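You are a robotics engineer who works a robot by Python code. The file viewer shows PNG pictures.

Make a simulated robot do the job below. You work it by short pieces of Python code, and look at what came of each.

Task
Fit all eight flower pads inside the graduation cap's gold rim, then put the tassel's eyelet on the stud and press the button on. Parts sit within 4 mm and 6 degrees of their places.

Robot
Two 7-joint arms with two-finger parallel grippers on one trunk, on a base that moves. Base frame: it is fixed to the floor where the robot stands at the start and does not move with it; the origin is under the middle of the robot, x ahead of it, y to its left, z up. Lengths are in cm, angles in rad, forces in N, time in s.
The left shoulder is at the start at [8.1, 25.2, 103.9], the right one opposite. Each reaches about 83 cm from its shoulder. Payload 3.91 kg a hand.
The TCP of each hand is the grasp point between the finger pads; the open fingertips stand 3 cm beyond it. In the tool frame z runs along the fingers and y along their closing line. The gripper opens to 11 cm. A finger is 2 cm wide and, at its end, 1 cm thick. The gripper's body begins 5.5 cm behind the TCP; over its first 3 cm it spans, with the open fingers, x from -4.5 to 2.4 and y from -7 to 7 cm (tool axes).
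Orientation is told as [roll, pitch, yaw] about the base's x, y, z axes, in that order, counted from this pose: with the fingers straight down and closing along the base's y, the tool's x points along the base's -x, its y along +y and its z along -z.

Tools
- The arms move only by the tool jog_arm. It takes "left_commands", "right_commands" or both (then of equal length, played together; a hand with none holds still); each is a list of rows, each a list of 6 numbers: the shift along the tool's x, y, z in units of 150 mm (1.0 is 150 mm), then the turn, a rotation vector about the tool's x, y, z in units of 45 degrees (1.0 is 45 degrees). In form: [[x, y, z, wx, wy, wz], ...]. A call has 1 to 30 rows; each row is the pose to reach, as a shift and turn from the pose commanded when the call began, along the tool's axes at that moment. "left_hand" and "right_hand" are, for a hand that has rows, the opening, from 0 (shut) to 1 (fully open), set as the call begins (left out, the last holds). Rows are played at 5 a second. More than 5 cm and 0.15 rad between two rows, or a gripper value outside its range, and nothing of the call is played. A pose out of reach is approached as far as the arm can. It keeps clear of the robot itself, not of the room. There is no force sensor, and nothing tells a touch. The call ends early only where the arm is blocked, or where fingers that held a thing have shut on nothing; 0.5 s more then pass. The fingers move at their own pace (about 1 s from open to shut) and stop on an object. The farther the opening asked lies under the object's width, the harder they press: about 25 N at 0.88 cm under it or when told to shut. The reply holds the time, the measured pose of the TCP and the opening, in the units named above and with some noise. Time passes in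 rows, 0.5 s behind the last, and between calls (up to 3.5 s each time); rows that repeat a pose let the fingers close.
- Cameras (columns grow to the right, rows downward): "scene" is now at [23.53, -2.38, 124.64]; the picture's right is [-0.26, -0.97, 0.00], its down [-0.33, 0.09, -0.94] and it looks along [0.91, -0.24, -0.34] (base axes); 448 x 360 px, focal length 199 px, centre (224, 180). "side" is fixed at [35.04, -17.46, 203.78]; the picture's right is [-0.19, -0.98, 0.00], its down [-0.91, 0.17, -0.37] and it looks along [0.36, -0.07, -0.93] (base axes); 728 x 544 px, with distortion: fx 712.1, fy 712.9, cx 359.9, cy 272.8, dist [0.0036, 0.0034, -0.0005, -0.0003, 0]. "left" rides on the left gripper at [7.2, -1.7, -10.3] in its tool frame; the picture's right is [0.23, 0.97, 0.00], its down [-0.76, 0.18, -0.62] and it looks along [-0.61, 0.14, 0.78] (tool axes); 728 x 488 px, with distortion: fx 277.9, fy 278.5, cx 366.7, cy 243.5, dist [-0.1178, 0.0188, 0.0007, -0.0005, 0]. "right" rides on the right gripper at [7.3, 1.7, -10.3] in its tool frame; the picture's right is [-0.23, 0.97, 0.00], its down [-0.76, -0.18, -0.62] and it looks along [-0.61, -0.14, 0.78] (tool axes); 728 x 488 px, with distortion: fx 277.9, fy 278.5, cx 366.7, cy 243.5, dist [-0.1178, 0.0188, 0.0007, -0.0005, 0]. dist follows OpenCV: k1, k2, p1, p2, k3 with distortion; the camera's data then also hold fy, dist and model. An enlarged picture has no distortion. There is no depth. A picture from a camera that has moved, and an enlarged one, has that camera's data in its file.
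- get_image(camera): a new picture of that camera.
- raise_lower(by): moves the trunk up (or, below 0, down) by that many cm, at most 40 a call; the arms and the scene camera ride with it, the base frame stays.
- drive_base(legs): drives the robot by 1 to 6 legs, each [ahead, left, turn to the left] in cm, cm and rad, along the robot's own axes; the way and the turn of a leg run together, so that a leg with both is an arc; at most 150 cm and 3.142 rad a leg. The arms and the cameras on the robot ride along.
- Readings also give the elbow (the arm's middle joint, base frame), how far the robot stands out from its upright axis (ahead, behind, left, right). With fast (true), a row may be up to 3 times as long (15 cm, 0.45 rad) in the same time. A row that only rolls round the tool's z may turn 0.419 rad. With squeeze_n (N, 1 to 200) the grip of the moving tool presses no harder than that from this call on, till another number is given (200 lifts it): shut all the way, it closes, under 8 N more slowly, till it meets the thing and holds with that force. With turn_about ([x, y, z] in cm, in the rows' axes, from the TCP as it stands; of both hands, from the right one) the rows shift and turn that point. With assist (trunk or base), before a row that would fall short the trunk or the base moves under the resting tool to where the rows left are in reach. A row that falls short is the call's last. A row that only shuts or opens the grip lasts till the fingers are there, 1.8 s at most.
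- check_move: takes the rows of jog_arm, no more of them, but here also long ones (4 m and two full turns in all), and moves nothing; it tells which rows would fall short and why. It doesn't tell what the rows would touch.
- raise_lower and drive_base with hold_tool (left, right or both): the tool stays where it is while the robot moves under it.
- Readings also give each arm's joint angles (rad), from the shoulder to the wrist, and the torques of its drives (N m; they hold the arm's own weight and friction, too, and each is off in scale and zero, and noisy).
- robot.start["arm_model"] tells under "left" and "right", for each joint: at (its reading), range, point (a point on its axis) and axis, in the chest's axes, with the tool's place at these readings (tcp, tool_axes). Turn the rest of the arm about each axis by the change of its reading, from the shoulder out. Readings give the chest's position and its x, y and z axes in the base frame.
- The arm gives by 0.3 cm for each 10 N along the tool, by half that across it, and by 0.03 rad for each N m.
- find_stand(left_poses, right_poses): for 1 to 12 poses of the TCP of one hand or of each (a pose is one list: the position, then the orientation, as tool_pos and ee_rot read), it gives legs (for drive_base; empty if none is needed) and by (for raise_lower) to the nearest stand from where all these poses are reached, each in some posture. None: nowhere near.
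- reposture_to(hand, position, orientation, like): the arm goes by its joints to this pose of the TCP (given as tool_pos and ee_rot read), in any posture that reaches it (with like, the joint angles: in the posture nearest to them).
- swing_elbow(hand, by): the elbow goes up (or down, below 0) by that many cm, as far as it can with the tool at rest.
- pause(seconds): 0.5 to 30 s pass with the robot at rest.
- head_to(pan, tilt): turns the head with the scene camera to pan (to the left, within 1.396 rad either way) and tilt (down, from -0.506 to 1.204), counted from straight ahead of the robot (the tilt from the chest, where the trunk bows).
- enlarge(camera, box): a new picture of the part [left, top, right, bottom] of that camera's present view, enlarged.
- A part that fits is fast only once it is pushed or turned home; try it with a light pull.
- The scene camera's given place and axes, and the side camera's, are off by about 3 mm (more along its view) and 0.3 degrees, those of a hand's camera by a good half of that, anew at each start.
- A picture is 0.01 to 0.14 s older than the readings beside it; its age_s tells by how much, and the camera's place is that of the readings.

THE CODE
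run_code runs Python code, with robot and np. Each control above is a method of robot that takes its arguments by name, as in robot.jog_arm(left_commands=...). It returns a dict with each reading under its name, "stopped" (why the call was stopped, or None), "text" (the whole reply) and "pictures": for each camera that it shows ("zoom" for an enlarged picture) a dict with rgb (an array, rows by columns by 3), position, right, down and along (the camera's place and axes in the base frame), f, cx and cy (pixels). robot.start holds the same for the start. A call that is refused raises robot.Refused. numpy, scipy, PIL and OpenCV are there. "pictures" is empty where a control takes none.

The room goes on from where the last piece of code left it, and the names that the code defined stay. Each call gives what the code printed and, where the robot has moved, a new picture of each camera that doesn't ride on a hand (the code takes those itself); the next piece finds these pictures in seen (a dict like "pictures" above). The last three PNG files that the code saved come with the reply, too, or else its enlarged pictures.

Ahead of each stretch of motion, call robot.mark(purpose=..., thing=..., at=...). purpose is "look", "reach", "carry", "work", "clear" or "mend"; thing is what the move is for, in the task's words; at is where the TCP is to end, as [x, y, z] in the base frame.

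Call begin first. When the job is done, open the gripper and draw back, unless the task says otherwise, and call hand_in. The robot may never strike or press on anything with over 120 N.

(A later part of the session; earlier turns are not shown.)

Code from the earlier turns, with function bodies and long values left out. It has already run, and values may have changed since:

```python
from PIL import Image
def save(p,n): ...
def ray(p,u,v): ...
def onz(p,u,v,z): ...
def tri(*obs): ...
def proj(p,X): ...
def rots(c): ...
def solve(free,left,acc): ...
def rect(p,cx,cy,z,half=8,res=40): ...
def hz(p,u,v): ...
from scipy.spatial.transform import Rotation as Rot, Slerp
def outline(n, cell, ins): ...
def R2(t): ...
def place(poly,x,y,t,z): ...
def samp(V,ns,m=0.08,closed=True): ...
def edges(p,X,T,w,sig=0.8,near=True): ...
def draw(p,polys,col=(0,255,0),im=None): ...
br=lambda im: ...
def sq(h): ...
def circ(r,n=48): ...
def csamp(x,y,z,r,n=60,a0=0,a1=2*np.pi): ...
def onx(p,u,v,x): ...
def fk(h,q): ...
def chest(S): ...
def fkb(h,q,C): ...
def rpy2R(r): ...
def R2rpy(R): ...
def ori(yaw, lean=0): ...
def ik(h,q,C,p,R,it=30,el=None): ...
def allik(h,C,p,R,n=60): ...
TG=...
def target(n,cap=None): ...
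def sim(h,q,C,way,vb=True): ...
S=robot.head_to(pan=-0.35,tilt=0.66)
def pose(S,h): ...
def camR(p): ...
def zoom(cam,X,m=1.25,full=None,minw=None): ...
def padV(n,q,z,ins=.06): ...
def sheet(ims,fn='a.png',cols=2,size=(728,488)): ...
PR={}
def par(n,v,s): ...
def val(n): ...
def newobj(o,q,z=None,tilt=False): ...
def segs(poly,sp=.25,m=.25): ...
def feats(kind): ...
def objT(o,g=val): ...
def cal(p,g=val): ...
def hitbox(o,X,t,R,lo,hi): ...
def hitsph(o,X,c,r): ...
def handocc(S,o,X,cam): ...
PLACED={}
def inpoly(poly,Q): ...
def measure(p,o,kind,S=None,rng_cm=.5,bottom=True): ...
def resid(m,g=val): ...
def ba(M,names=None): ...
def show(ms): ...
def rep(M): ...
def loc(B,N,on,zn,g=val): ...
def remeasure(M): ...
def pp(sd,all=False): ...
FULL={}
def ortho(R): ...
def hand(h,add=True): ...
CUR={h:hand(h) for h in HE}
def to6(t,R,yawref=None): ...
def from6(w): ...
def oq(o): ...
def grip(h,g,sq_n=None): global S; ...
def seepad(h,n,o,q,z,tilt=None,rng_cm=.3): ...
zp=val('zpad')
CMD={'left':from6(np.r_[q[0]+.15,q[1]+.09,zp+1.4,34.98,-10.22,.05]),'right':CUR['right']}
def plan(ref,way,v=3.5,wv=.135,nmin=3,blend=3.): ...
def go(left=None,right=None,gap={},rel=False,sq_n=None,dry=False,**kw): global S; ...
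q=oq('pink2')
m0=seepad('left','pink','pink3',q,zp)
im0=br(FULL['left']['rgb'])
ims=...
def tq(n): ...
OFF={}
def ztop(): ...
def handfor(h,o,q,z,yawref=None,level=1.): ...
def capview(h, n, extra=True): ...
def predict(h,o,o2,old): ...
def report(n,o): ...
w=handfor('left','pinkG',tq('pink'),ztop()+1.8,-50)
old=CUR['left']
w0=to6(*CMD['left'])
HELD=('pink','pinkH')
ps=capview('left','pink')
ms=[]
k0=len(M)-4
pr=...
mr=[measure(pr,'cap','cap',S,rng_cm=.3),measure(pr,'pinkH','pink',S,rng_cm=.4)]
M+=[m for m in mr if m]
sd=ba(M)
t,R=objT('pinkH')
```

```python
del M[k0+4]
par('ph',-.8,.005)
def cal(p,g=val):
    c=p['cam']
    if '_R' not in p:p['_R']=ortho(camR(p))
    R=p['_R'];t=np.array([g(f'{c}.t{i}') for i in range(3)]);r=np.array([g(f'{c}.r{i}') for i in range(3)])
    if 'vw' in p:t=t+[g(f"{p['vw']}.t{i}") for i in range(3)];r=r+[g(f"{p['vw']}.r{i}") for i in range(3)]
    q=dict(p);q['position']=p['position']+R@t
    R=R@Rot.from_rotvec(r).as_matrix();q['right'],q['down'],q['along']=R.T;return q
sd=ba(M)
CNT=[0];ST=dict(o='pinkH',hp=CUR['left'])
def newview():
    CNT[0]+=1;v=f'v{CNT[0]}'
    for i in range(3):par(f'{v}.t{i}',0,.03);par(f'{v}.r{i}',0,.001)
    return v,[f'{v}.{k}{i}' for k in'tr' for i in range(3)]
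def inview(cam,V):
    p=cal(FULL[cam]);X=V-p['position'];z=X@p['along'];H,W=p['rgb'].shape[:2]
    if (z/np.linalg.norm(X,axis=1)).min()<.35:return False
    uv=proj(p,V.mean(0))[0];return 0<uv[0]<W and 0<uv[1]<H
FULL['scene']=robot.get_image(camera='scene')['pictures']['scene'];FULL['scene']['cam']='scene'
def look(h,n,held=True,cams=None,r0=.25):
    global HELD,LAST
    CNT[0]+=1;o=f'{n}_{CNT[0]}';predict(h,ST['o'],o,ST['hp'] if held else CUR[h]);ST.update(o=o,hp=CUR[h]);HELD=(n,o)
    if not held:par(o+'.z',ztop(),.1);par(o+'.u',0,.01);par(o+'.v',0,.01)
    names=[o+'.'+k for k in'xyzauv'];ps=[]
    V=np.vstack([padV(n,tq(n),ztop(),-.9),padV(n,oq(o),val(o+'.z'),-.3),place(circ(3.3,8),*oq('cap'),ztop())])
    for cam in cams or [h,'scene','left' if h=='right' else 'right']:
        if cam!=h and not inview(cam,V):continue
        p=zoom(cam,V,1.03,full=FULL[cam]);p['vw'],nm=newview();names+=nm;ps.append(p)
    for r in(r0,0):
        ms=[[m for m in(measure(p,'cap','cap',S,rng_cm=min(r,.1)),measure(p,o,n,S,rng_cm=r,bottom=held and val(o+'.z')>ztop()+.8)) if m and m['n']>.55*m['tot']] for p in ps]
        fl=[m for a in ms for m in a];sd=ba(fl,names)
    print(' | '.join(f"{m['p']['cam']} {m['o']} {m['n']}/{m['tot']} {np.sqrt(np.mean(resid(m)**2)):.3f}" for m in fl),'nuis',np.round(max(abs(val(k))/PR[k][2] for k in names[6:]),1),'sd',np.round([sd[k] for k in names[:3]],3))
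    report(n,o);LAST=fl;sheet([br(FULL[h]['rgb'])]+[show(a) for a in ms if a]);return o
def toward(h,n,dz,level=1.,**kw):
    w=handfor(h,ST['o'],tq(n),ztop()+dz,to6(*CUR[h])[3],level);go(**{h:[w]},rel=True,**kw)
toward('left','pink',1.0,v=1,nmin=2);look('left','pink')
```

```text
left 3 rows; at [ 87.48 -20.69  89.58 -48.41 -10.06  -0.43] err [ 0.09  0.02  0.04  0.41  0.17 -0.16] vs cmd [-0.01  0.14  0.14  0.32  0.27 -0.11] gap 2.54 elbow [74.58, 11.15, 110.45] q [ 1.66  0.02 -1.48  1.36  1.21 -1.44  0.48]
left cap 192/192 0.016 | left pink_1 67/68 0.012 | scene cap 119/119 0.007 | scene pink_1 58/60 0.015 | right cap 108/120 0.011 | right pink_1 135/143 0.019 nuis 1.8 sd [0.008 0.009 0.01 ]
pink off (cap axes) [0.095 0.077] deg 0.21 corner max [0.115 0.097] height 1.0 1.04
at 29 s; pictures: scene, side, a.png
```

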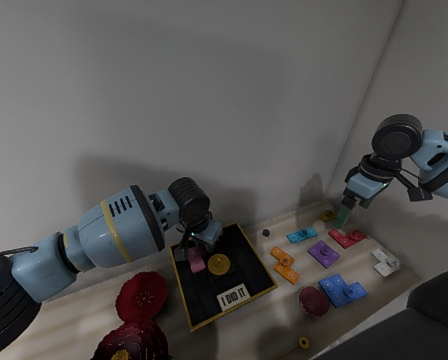

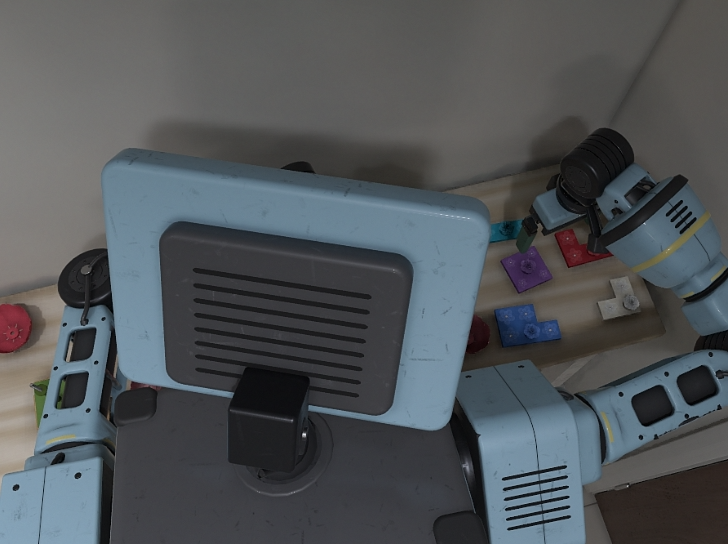

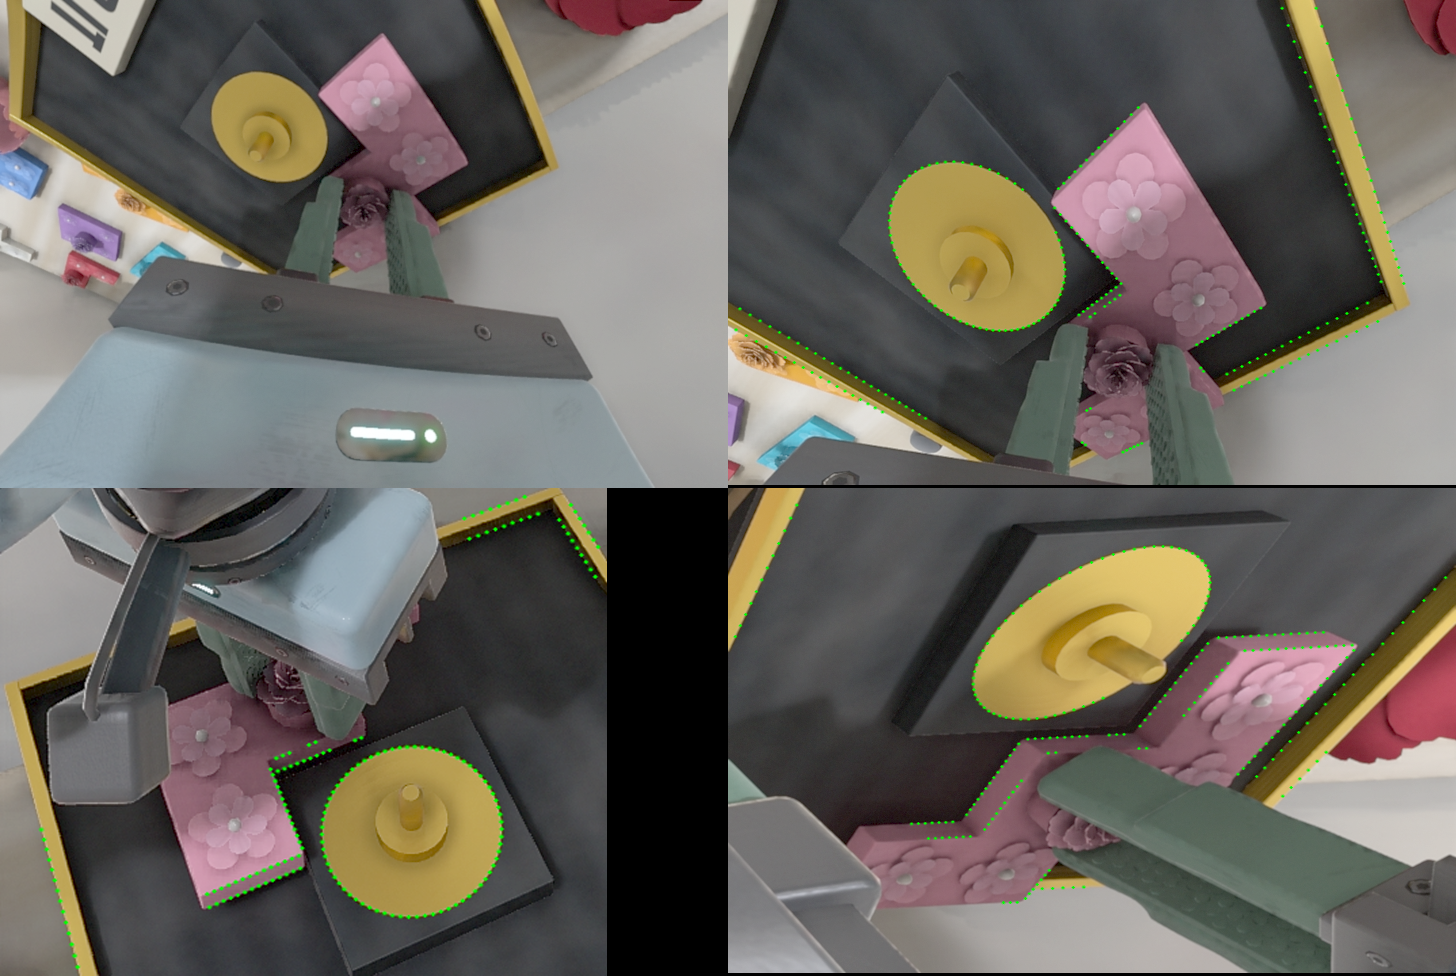

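```python
OFF.update(pink=np.array([-.02,0]),red=np.array([-.015,-.02]),yellow=np.array([-.02,.02]),teal=np.array([0,.02]),purple=np.array([0,.02]),orange=np.array([0,-.02]),white=np.array([.02,-.02]),blue=np.array([.01,.02]))
def offs(n):
    q=tq(n);t,R=objT(ST['o']);pl=outline(n,3.6,.06);d=np.c_[pl,0*pl[:,0]]@R.T+t-place(pl,*q,ztop());return abs(d[:,:2]@R2(val('cap.a'))).max(),d[:,2].min(),d[:,2].max()
def toward(h,n,dz,gain=1.,**kw):
    w0=to6(*CUR[h]);w=handfor(h,ST['o'],tq(n),ztop()+dz,w0[3]);k=np.array([gain,gain,1,gain,gain*.7,gain*.7]);go(**{h:[w0+(w-w0)*k]},rel=True,**kw)
toward('left','pink',.78,.9,v=1);look('left','pink',r0=.1)
if offs('pink')[0]<.06:
    toward('left','pink',.05,.6,v=1);look('left','pink',r0=.1)
```

```text
left 3 rows; at [ 87.57 -20.8   89.3  -48.92 -10.    -0.46] err [ 0.19 -0.03 -0.04 -0.3   0.14 -0.1 ] vs cmd [ 0.18  0.11  0.09  0.03  0.41 -0.21] gap 2.54 elbow [74.61, 11.13, 110.07] q [ 1.65  0.02 -1.48  1.35  1.21 -1.43  0.47]
left cap 187/188 0.021 | left pink_5 64/66 0.009 | scene cap 117/118 0.007 | scene pink_5 57/60 0.014 | right cap 109/121 0.011 | right pink_5 136/142 0.020 nuis 5.2 sd [0.008 0.009 0.01 ]
pink off (cap axes) [ 0.083 -0.01 ] deg -0.32 corner max [0.113 0.04 ] height 0.85 0.87
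at 30 s; pictures: scene, side, a.png
```

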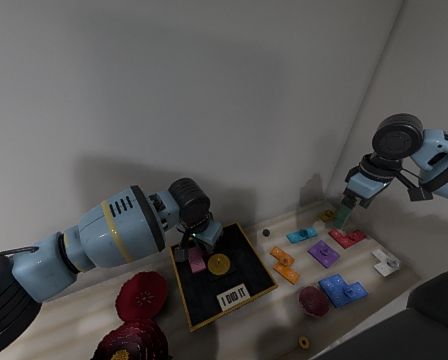

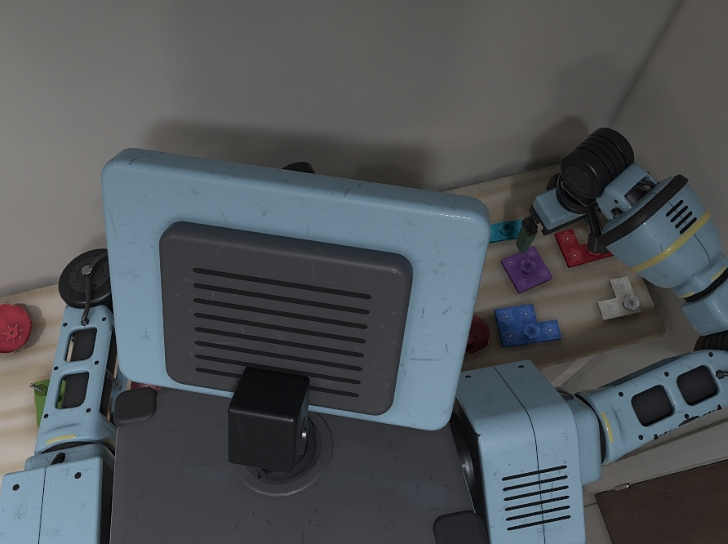

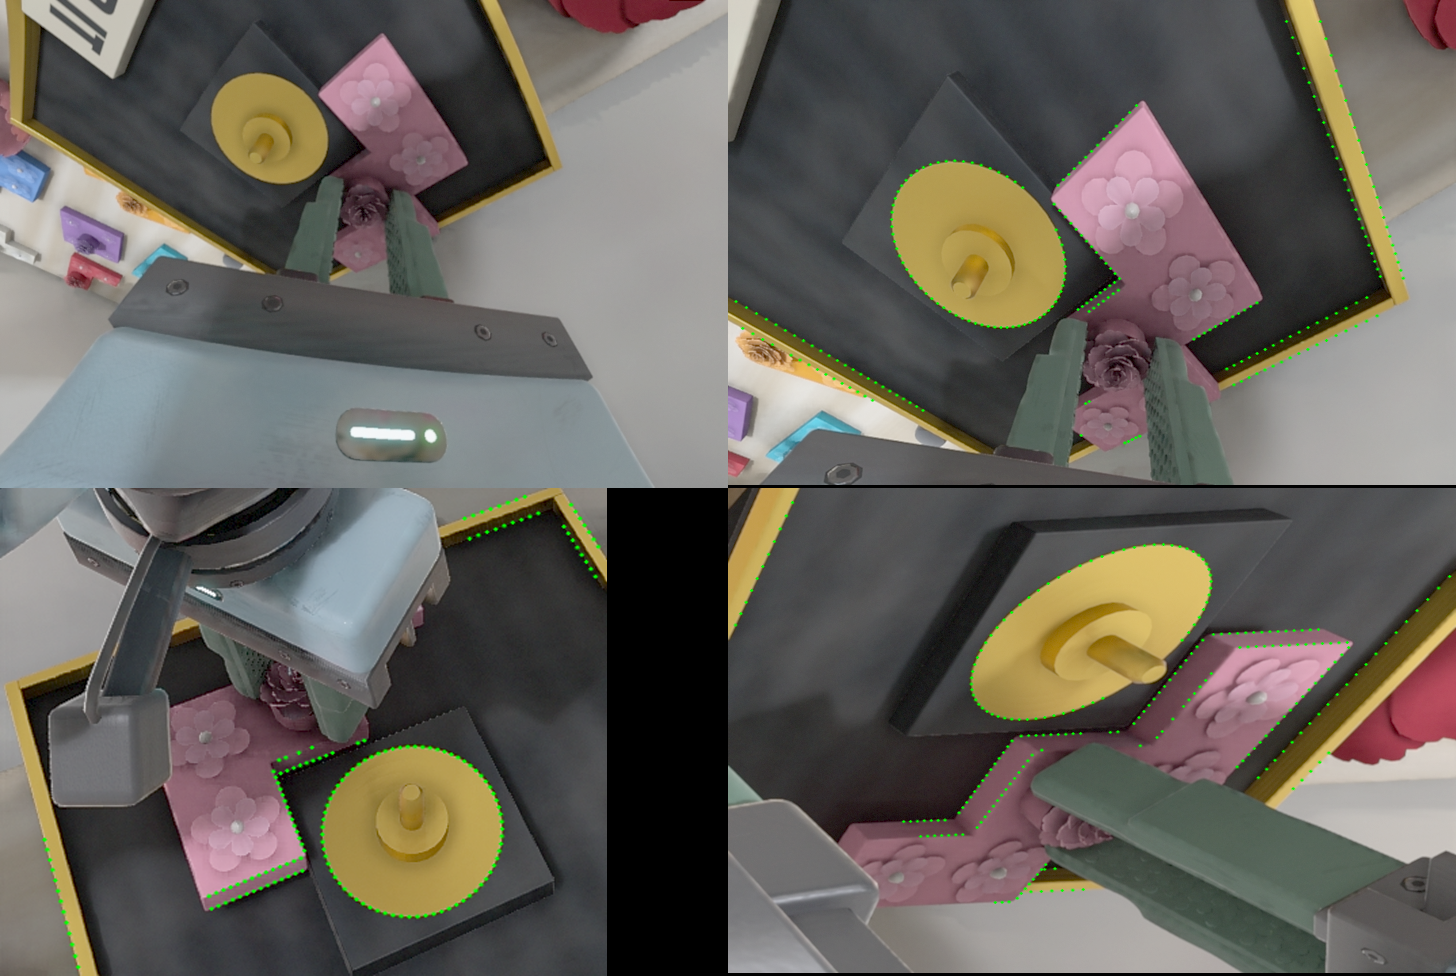

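```python
def newview():
    CNT[0]+=1;v=f'v{CNT[0]}'
    for i in range(3):par(f'{v}.t{i}',0,.1);par(f'{v}.r{i}',0,.002)
    return v,[f'{v}.{k}{i}' for k in'tr' for i in range(3)]
print([(k,round(val(k),4)) for k in PR if k[:2] in('v2','v6')])
def toward(h,n,dz,gain=1.,first=False,**kw):
    w0=to6(*CUR[h]);w=handfor(h,ST['o'],tq(n),ztop()+dz,w0[3]);k=np.array([gain,gain,1,gain*.7,gain*.7,gain*.7]);w=w0+(w-w0)*k;way=[w]
    if first:w1=w.copy();w1[2]=w0[2]-.05;way=[w1,w]
    go(**{h:way},rel=True,blend=.05,**kw)
toward('left','pink',.25,1.1,True,v=.3);look('left','pink',r0=.15)
```

```text
[('v2.t0', np.float64(0.0495)), ('v2.r0', np.float64(0.0003)), ('v2.t1', np.float64(-0.0353)), ('v2.r1', np.float64(0.0004)), ('v2.t2', np.float64(-0.0001)), ('v2.r2', np.float64(0.0018)), ('v6.t0', np.float64(0.0089)), ('v6.r0', np.float64(0.0006)), ('v6.t1', np.float64(-0.0198)), ('v6.r1', np.float64(-0.0)), ('v6.t2', np.float64(-0.1547)), ('v6.r2', np.float64(0.0006))]
left 5 rows; at [ 87.4  -20.89  88.65 -48.99 -10.47  -0.16] err [-0.08 -0.1  -0.04 -0.31 -0.42  0.26] vs cmd [ 0.1   0.01  0.05 -0.29 -0.    0.06] gap 2.54 elbow [74.82, 10.94, 109.84] q [ 1.64  0.02 -1.48  1.36  1.19 -1.42  0.48]
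left cap 190/190 0.012 | left pink_9 46/46 0.006 | scene cap 111/111 0.007 | scene pink_9 35/35 0.005 | right cap 100/112 0.008 | right pink_9 80/82 0.016 nuis 1.6 sd [0.008 0.008 0.009]
pink off (cap axes) [-0.016 -0.066] deg -0.47 corner max [0.06 0.11] height 0.18 0.32
at 32 s; pictures: scene, side, a.png
```

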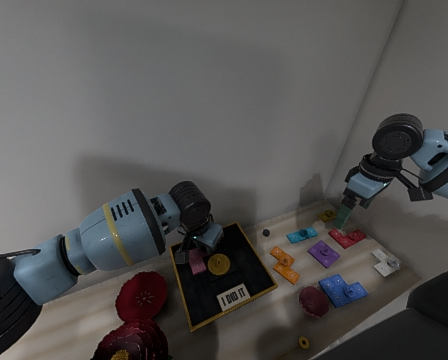

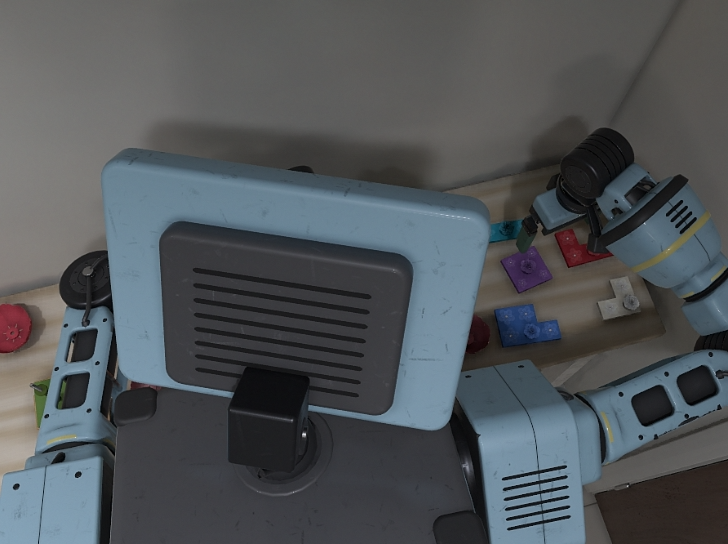

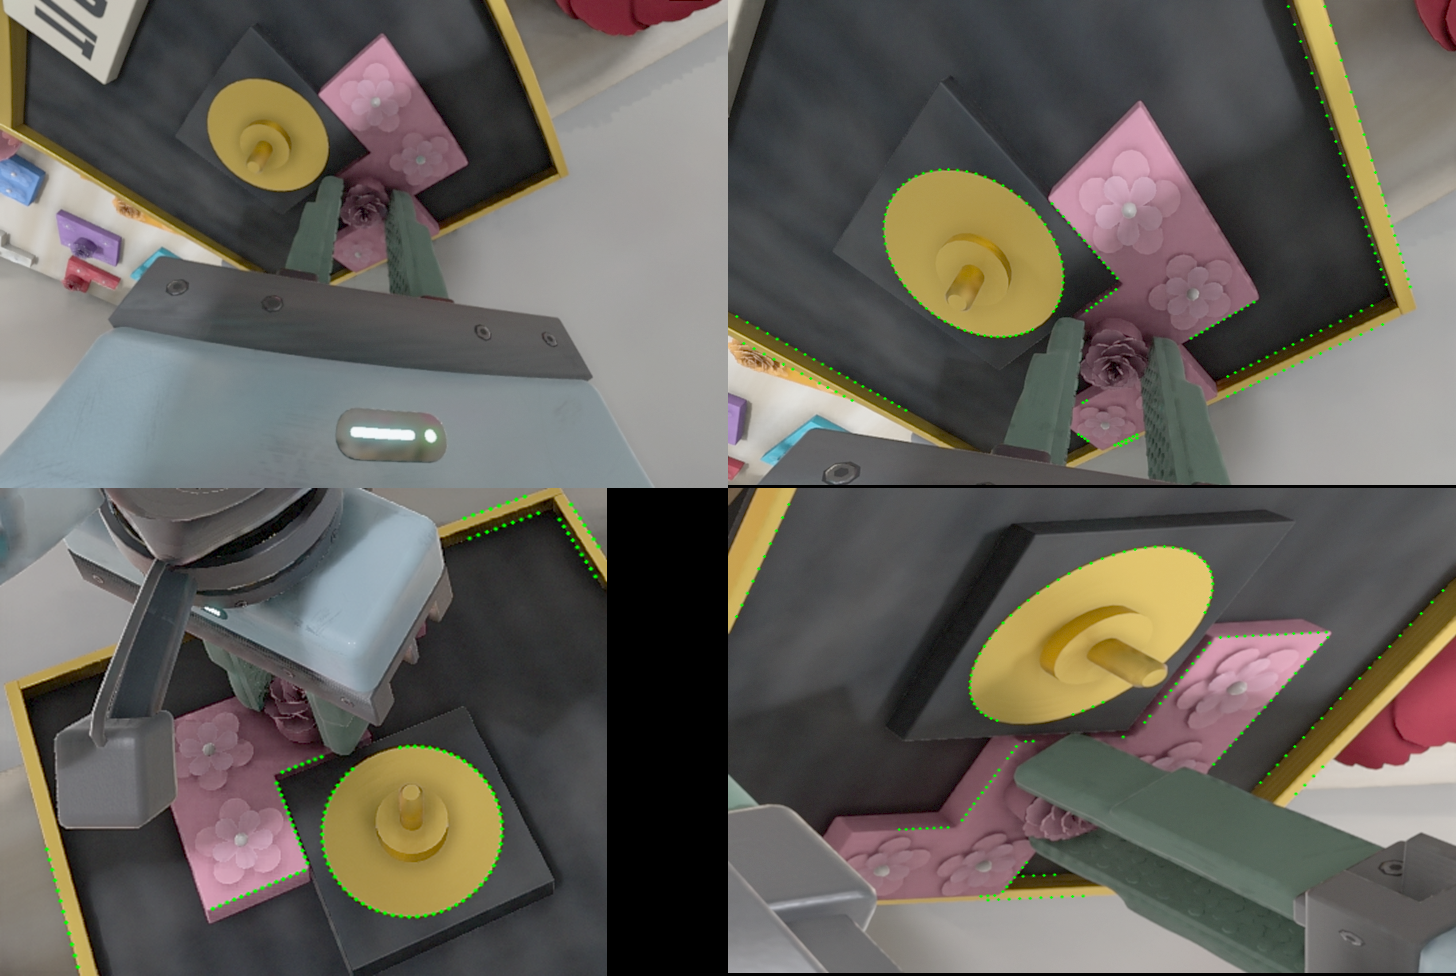

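```python
toward('left','pink',.0,.95,v=.3);look('left','pink',r0=.1)
```

```text
left 3 rows; at [ 87.42 -20.78  88.46 -48.42 -10.08  -0.37] err [ 0.    0.05  0.07  0.26  0.04 -0.22] vs cmd [ 0.1   0.07  0.12 -0.03  0.04 -0.16] gap 2.54 elbow [74.63, 11.26, 109.79] q [ 1.64  0.02 -1.48  1.35  1.19 -1.42  0.48]
left cap 188/190 0.014 | left pink_13 48/48 0.009 | scene cap 111/111 0.008 | scene pink_13 36/36 0.009 | right cap 100/111 0.009 | right pink_13 81/82 0.014 nuis 2.4 sd [0.008 0.008 0.009]
pink off (cap axes) [0.01  0.033] deg 0.1 corner max [0.019 0.042] height 0.06 0.14
at 32 s; pictures: scene, side, a.png
```

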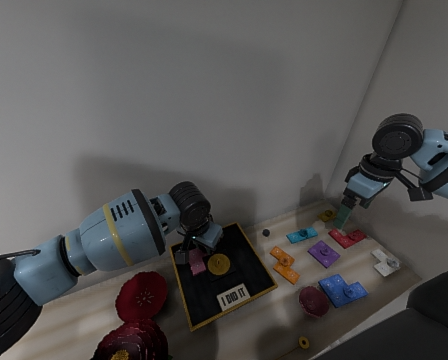

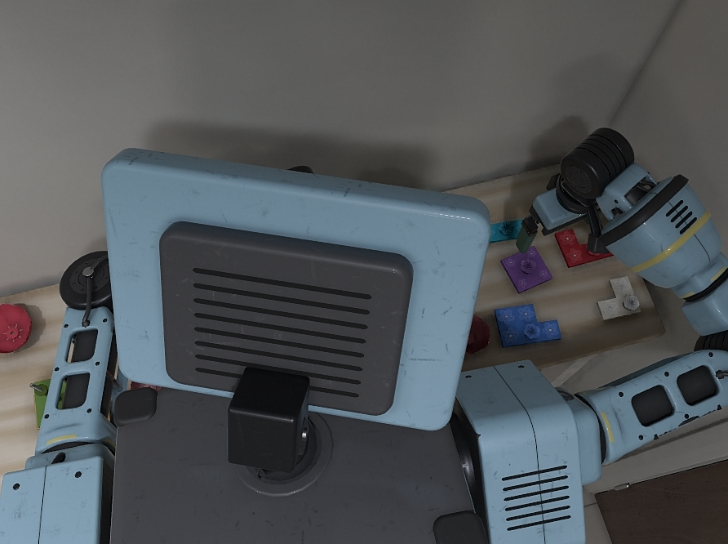

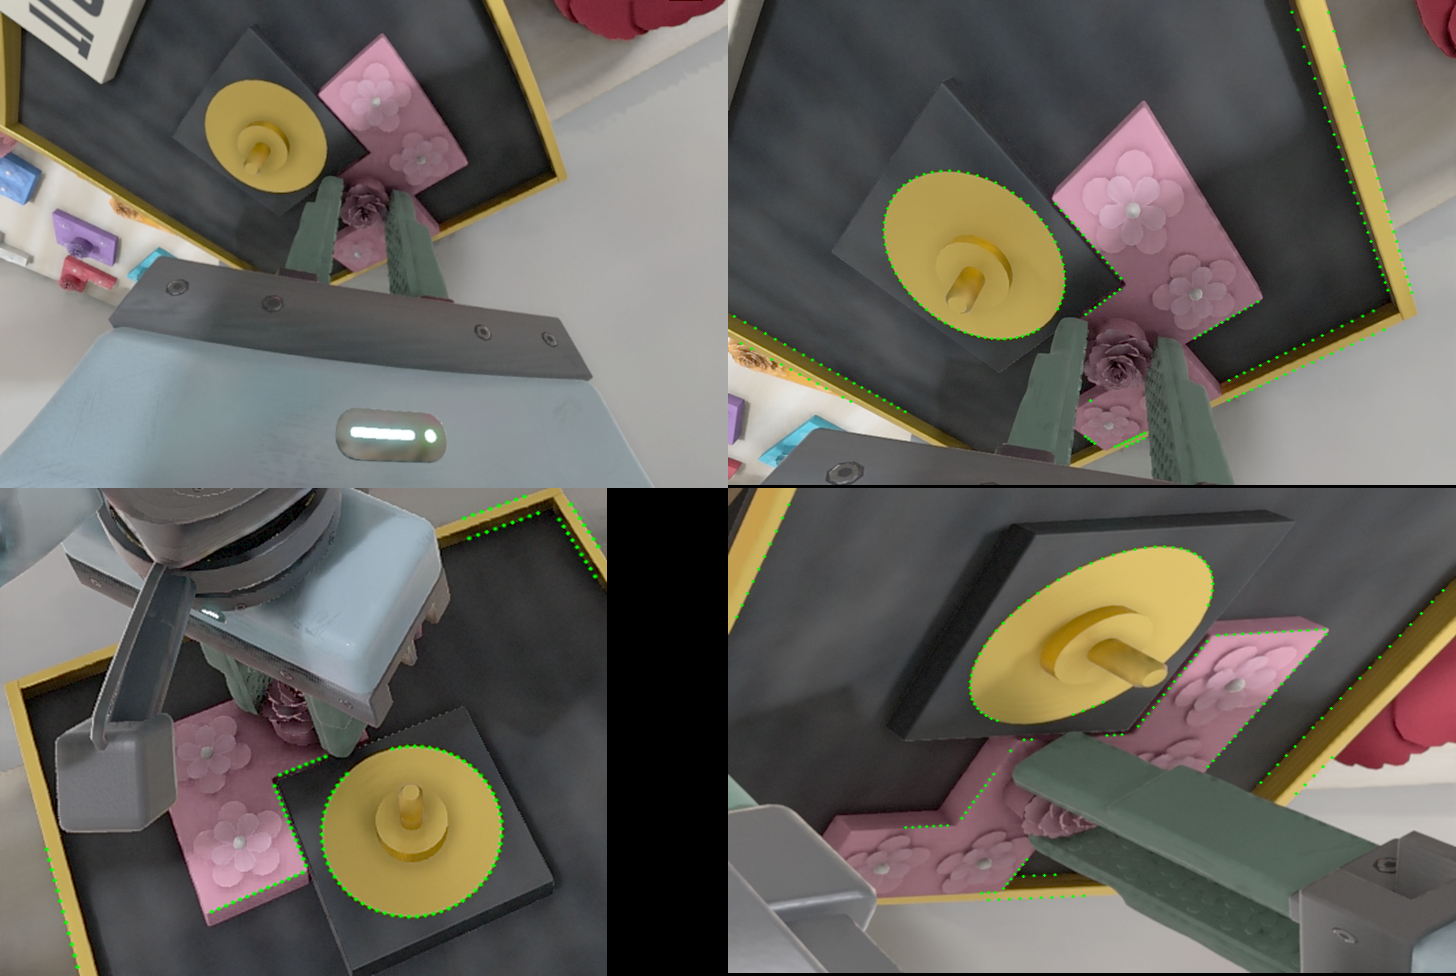

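```python
zp=val('zpad')
robot.mark(purpose='clear',thing='pink flower pad',at=[82,5.7,108])
grip('left',3.9)
w0=to6(*CMD['left']);q=oq('purple')
go(left=[[w0[0]-.3,w0[1]+.3,97,*w0[3:]],[83,-6,104,-72,-16],[82,5,106,-85,-18]],right=[[q[0],q[1],zp+6,14,-8],[q[0],q[1],zp+3.8,14,-8]],gap={'right':4.8},blend=4)
print(S['stands out'])
m=seepad('right','purple','purple2',q,zp);print(q);imr=show(m)
look('left','pink',held=False,r0=.1);PLACED['pink']=oq(ST['o']);HELD=None
Image.fromarray(imr).save('b.png')
```

```text
gap 3.94 None moved [-0.01  0.05 -0.03 -0.01  0.05  0.04]
left 13 rows; at [ 82.12   4.81 106.21 -84.84 -17.78  -0.21] err [ 0.12 -0.19  0.21  0.16  0.22 -0.21] vs cmd [ 0.12 -0.19  0.21  0.16  0.22 -0.21] gap 3.94 elbow [67.13, 36.23, 115.89] q [ 1.73  0.83 -1.1   2.    1.69 -1.62 -0.32]
right 13 rows; at [ 77.6  -56.96  84.88  13.91  -7.77  -0.05] err [ 0.16 -0.02  0.17 -0.09  0.23 -0.05] vs cmd [ 0.16 -0.02  0.17 -0.09  0.23 -0.05] gap 4.77 elbow [47.4, -69.45, 113.49] q [ 0.71  1.41 -0.66  1.96  1.27 -1.22  0.27]
[49.8, 28.0, 55.4, 64.8]
right purple2 112 / 112 d [ 0. -0.  0.] rms 0.006
purple2.x 77.5692±0.0133, purple2.y -56.9287±0.0080, purple2.z 80.9016±0.0294, purple2.a 0.2315±0.0041, purple2.u -0.0012±0.0103, purple2.v 0.0010±0.0053
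in tool [0.377 0.045 4.849]
[ 77.43969357 -56.94260249   0.23572561]
left cap 130/130 0.007 | left pink_17 119/119 0.010 | scene cap 195/195 0.009 | scene pink_17 118/118 0.013 nuis 1.6 sd [0.01  0.011 0.014]
pink off (cap axes) [0.028 0.022] deg -0.06 corner max [0.033 0.028] height -0.06 0.0
at 36 s; pictures: scene, side, a.png, b.png
```

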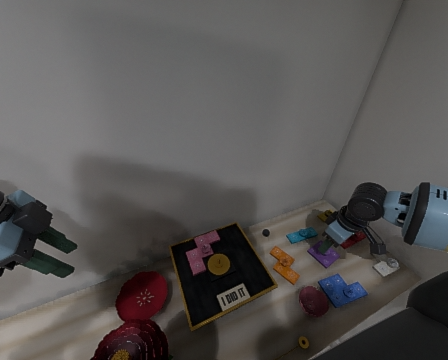

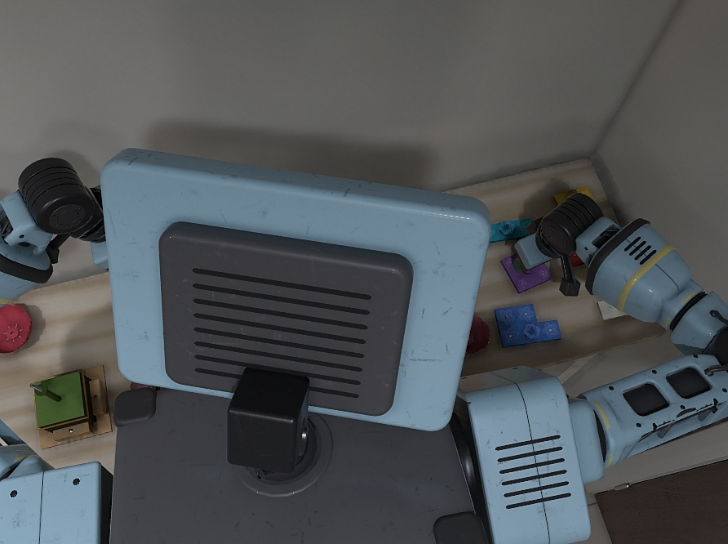

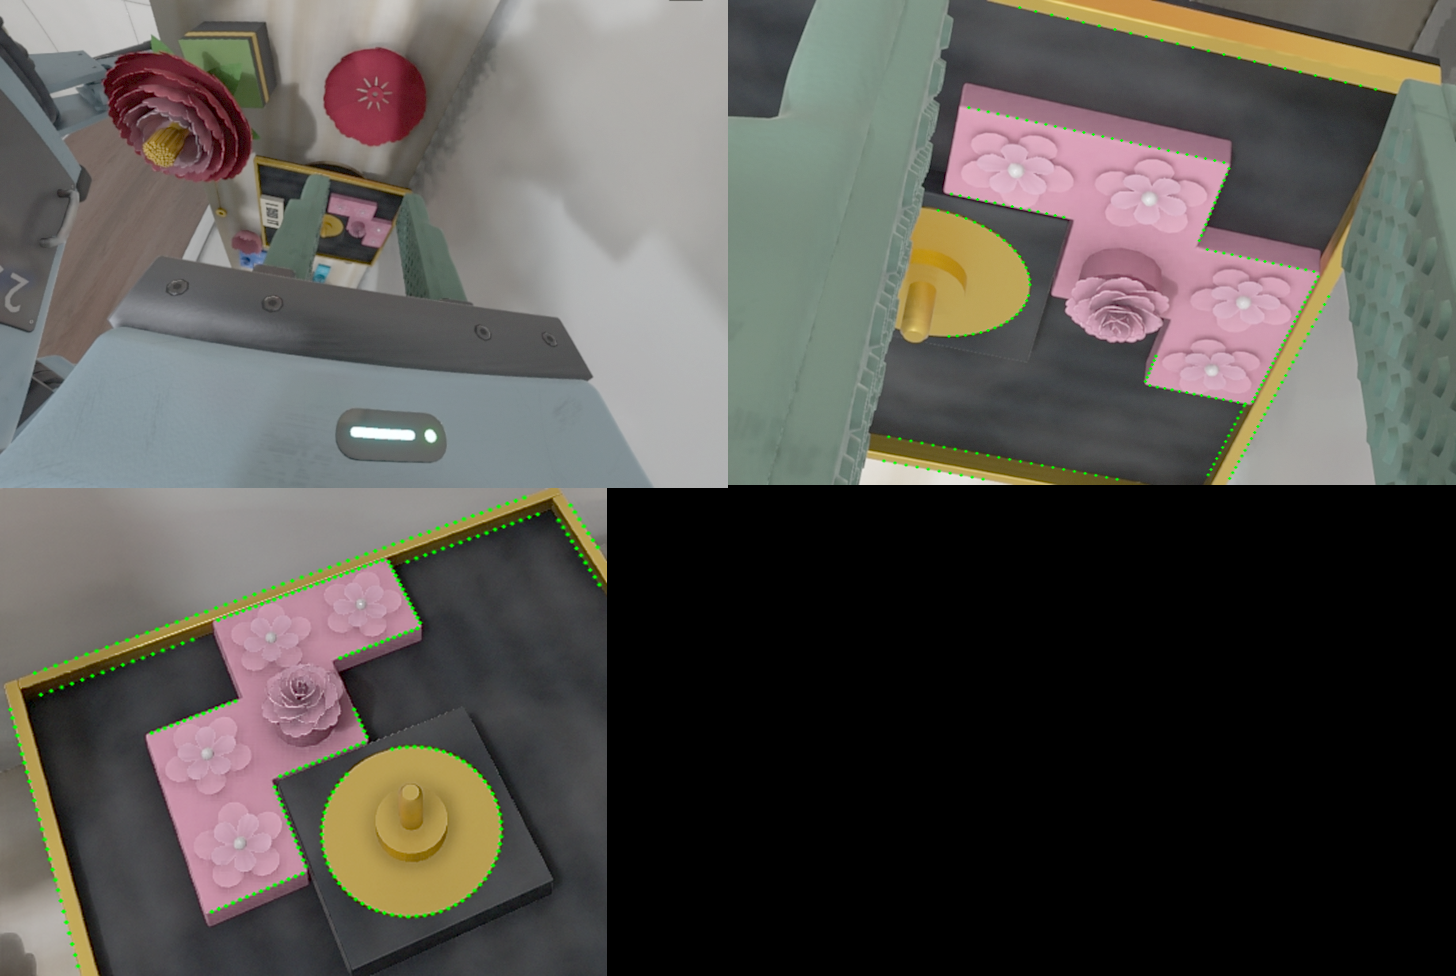

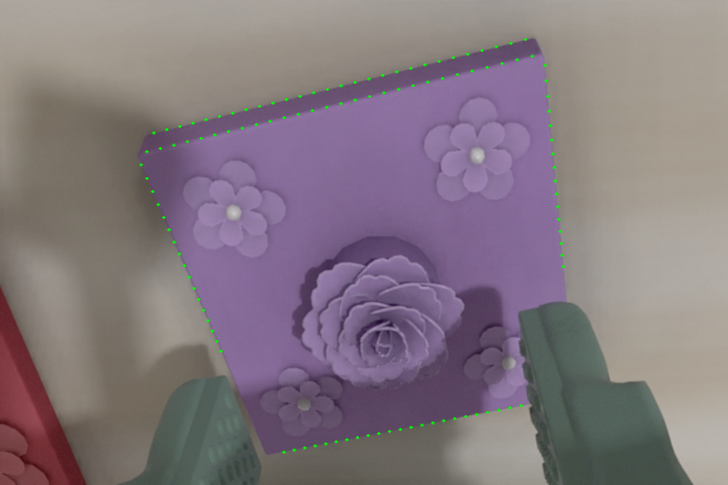

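```python
vws={}
for m in M:
    p=m['p']
    if p['cam']!='side':
        k=(p['cam'],tuple(np.round(p['position']/2)))
        if k not in vws:
            vws[k]=newview()[0]
            for i in range(3):par(f'{vws[k]}.t{i}',0,.06);par(f'{vws[k]}.r{i}',0,.0015)
        p['vw']=vws[k]
M+=LAST;sd=ba(M);print({k:round(float(val(k)),3) for k in sd if k[0]!='v' and k[:4]!='pink'});zp=val('zpad')
def pick(n,yaw,lean,h='right',**kw):
    q=oq(n+'2')
    go(**{h:[[q[0],q[1],zp+1.15,yaw,lean]]},v=2,**kw)
    m0=seepad(h,n,n+'3',q,zp)
    if not(m0['n']>.8*m0['tot'] and np.linalg.norm((oq(n+'3')-q)[:2])<.35):
        sheet([br(FULL[h]['rgb']),show(m0)]);raise RuntimeError('pad not where expected')
    grip(h,0,18)
    m=seepad(h,n,n+'G',q,zp);sheet([br(FULL[h]['rgb']),show(m)],'b.png')
    if not 2.3<S[h+'_finger_gap']<2.8:raise RuntimeError('grip')
    par(n+'G.u',0,.002);par(n+'G.v',0,.002);ba([m],[n+'G.'+k for k in'xyzauv'])
    ST.update(o=n+'G',hp=CUR[h])
def carry(n,yawref,h='right',dz=1.5,mid=None,zc=93.0,**kw):
    w=handfor(h,ST['o'],tq(n),ztop()+dz,yawref);w0=to6(*CMD[h])
    robot.mark(purpose='carry',thing=n+' flower pad',at=list(from6(w)[0]-[0,0,dz]))
    go(**{h:(mid or [[w0[0],w0[1],zc-4,*w0[3:]]])+[[w[0],w[1],zc,*w[3:]],w]},blend=4,**kw)
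    look(h,n,r0=.35)
seepad('right','purple','purple2',oq('purple'),zp)
robot.mark(purpose='reach',thing='purple flower pad',at=[77.2,-57,84.2])
pick('purple',14,-8,left=[to6(*CMD['left'])],gap={'left':11})
carry('purple',4,mid=[[77.5,-57,90,14,-8],[79.5,-46,93,10,-8]])
```

```text
{'blue.a': -0.04, 'blue.x': 65.41, 'blue.y': -54.094, 'cap.a': 0.071, 'cap.x': 82.206, 'cap.y': -23.018, 'cap.z': 87.284, 'disc': 3.008, 'fz': -0.907, 'left.r0': 0.001, 'left.r1': 0.002, 'left.r2': 0.002, 'left.t0': 0.128, 'left.t1': -0.162, 'left.t2': -0.016, 'lin': -0.043, 'lz': -0.08, 'orange.a': -1.125, 'orange.x': 78.892, 'orange.y': -42.91, 'ph': -0.807, 'pin': -0.062, 'pinb': -0.061, 'purple.a': 0.237, 'purple.x': 77.515, 'purple.y': -56.847, 'red.a': 0.09, 'red.x': 78.664, 'red.y': -69.835, 'right.r0': -0.0, 'right.r1': -0.001, 'right.r2': 0.001, 'right.t0': 0.286, 'right.t1': 0.122, 'right.t2': -0.197, 'rin': 0.026, 'rinb': 0.042, 'rout': 0.534, 'rz': -0.218, 'sc': 0.999, 'scene.r0': 0.001, 'scene.r1': 0.002, 'scene.r2': 0.002, 'scene.t0': -0.295, 'scene.t1': -0.079, 'scene.t2': 0.161, 'side.r0': -0.001, 'side.r1': -0.002, 'side.r2': 0.0, 'side.t0': 0.161, 'side.t1': 0.236, 'side.t2': 0.367, 'teal.a': -0.018, 'teal.x': 85.8, 'teal.y': -54.954, 'white.a': 0.025, 'white.x': 67.251, 'white.y': -73.064, 'yellow.a': 0.118, 'yellow.x': 89.929, 'yellow.y': -69.781, 'zpad': 80.887}
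right purple2 112 / 112 d [ 0. -0. -0.] rms 0.006
purple2.x 77.6462±0.0133, purple2.y -56.8558±0.0079, purple2.z 80.8554±0.0293, purple2.a 0.2340±0.0042, purple2.u -0.0007±0.0102, purple2.v 0.0008±0.0052
in tool [0.292 0.096 4.907]
left 4 rows; at [ 82.19   4.85 106.23 -84.89 -17.88  -0.08] err [ 0.19 -0.15  0.23  0.11  0.12 -0.08] vs cmd [ 0.19 -0.15  0.23  0.11  0.12 -0.08] gap 10.97 elbow [67.13, 36.23, 115.89] q [ 1.73  0.83 -1.1   2.    1.69 -1.62 -0.32]
right 4 rows; at [ 77.62 -56.7   81.95  13.99  -7.85  -0.08] err [-0.02  0.16 -0.09 -0.01  0.15 -0.08] vs cmd [-0.02  0.16 -0.09 -0.01  0.15 -0.08] gap 4.77 elbow [47.36, -69.08, 111.65] q [ 0.68  1.36 -0.69  1.92  1.21 -1.18  0.27]
right purple3 96 / 96 d [ 0. -0. -0.] rms 0.006
purple3.x 77.5859±0.0152, purple3.y -56.7941±0.0089, purple3.z 80.8387±0.0273, purple3.a 0.2348±0.0052, purple3.u -0.0016±0.0104, purple3.v -0.0029±0.0052
in tool [ 0.034 -0.081  2.003]
gap 2.56 None moved [-0.01 -0.06  0.08 -0.08  0.03  0.03]
right purpleG 96 / 96 d [-0. -0.  0.] rms 0.006
purpleG.x 77.6327±0.0123, purpleG.y -56.7215±0.0082, purpleG.z 80.9928±0.0262, purpleG.a 0.2351±0.0043, purpleG.u 0.0035±0.0110, purpleG.v -0.0023±0.0051
in tool [-0.064  0.028  1.944]
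right 13 rows; at [ 82.68 -30.04  89.68   4.81  -7.73  -0.17] err [-0.    0.17 -0.05  0.26  0.06 -0.11] vs cmd [-0.    0.17 -0.05  0.26  0.06 -0.11] gap 2.56 elbow [65.05, -56.42, 104.01] q [ 1.29  0.71 -1.06  2.03  1.04 -1.75  1.04]
right cap 75/75 0.023 | right purple_26 97/97 0.097 | scene cap 106/106 0.034 | scene purple_26 73/73 0.035 | left cap 189/202 0.011 | left purple_26 126/126 0.010 nuis 2.2 sd [0.008 0.015 0.013]
purple off (cap axes) [-0.113  0.204] deg 0.43 corner max [0.14  0.231] height 1.55 1.57
at 42 s; pictures: scene, side, b.png, a.png
```

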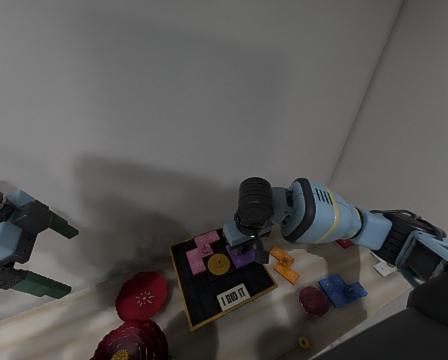

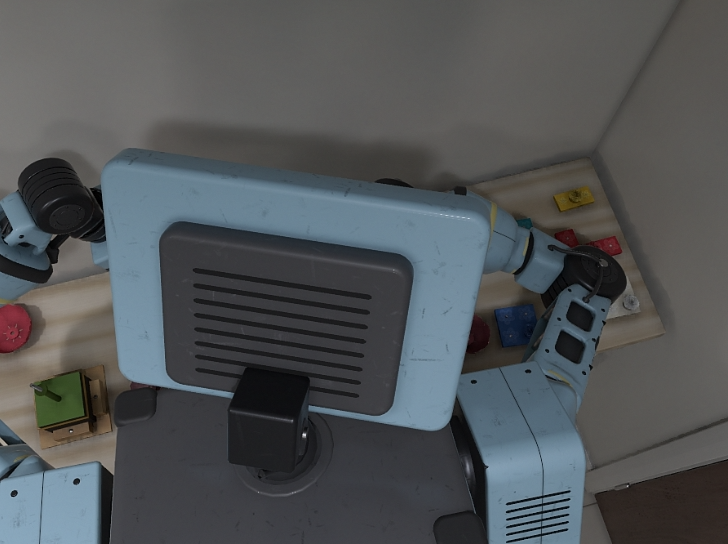

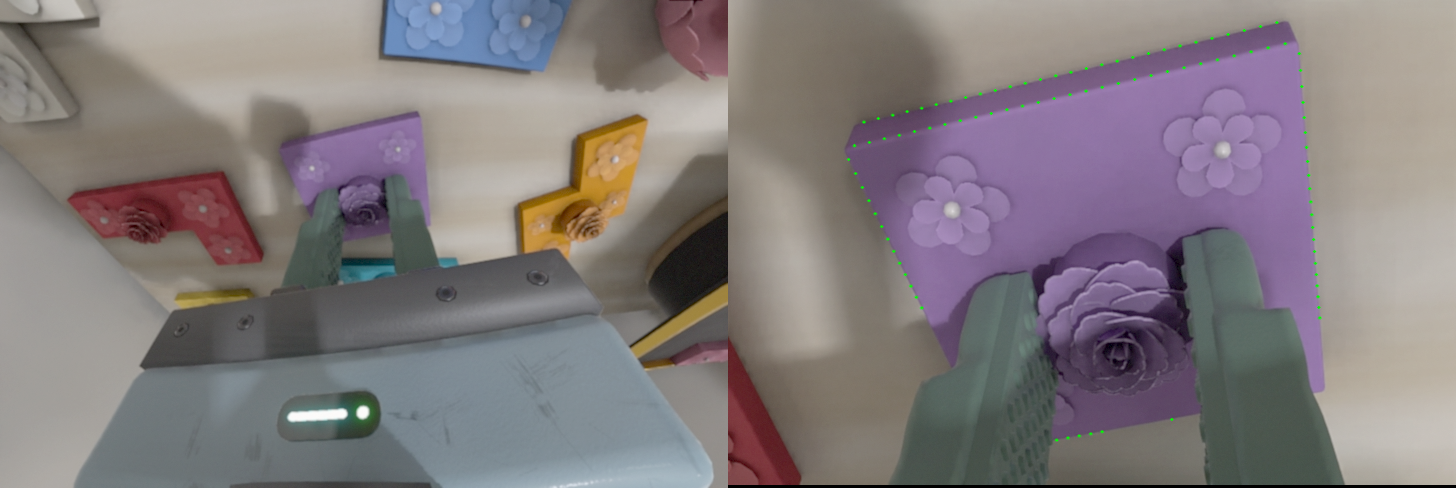

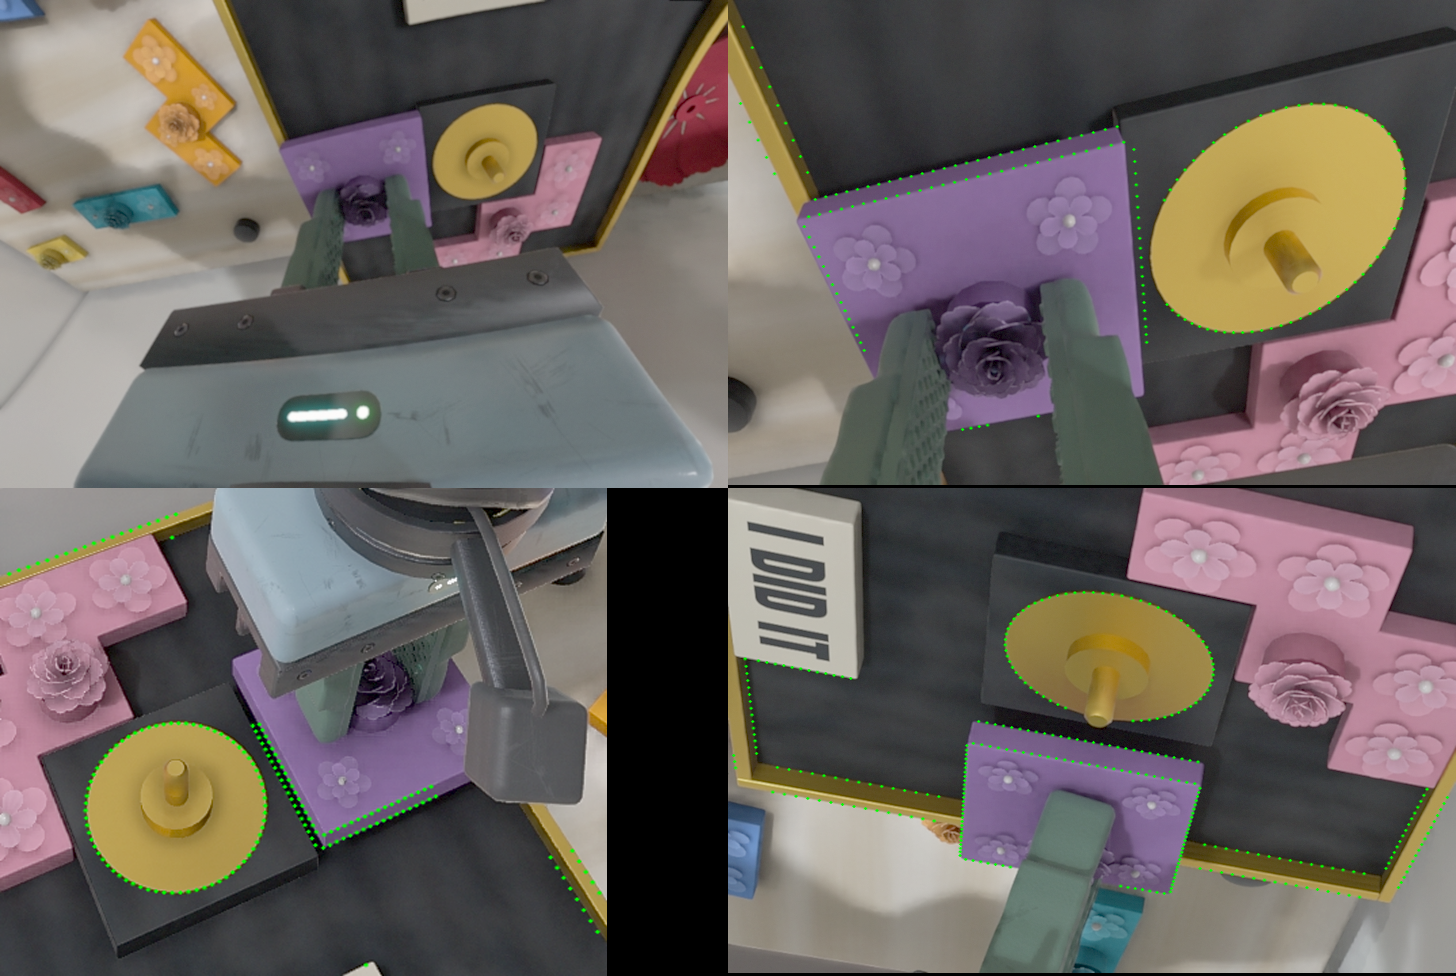

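```python
def look(h,n,held=True,r0=.2,fn='a.png'):
    global HELD,LAST
    CNT[0]+=1;o=f'{n}_{CNT[0]}';predict(h,ST['o'],o,ST['hp'] if held else CUR[h]);ST.update(o=o,hp=CUR[h]);HELD=(n,o)
    if not held:par(o+'.z',ztop(),.1);par(o+'.u',0,.01);par(o+'.v',0,.01)
    names=[o+'.'+k for k in'xyzauv'];ps=[]
    V=np.vstack([padV(n,tq(n),ztop(),-.9),padV(n,oq(o),val(o+'.z'),-.3),place(circ(3.3,8),*oq('cap'),ztop())])
    for cam in ([h,'left','scene'] if held else ['left','scene']):
        p=zoom(cam,V,1.03,full=FULL[cam]);p['vw'],nm=newview();names+=nm;ps.append(p)
    wide=[]
    if held:
        p=robot.enlarge(camera=h,box=[150,0,600,300])['pictures']['zoom'];p['cam']=h;p['vw']=ps[0]['vw'];wide=[p]
    good=lambda m:bool(m) and m['n']>.55*m['tot']
    mc=[measure(p,'cap','cap',S,rng_cm=.2) for p in ps+wide];ba([m for m in mc if good(m)],names[6:])
    bt=held and val(o+'.z')>ztop()+.8
    m0=measure(ps[0],o,n,S,rng_cm=r0,bottom=bt);ba([m0],names[:6])
    for _ in range(2):
        ms=[[m for m in(measure(p,'cap','cap',S,rng_cm=0),measure(p,o,n,S,rng_cm=0,bottom=bt)) if good(m)] for p in ps]+[[m for m in[measure(p,'cap','cap',S,rng_cm=0)] if good(m)] for p in wide]
        fl=[m for a in ms for m in a];sd=ba(fl,names)
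    print(' | '.join(f"{m['p']['cam']} {m['o'][:3]} {m['n']}/{m['tot']} {np.sqrt(np.mean(resid(m)**2)):.3f}" for m in fl),'nuis',np.round(max(abs(val(k))/PR[k][2] for k in names[6:]),1),'sd',np.round([sd[k] for k in names[:3]],3))
    report(n,o);LAST=fl;sheet([show(a) for a in ms if a],fn);return max(np.sqrt(np.mean(resid(m)**2)) for m in fl)
look('right','purple')
```

```text
right cap 81/81 0.004 | right pur 94/94 0.008 | left cap 195/212 0.009 | left pur 110/110 0.012 | scene cap 107/107 0.005 | scene pur 73/73 0.008 | right cap 145/145 0.013 nuis 1.8 sd [0.007 0.007 0.013]
purple off (cap axes) [-0.099  0.015] deg 0.35 corner max [0.12  0.036] height 1.44 1.51
at 42 s; pictures: a.png
```

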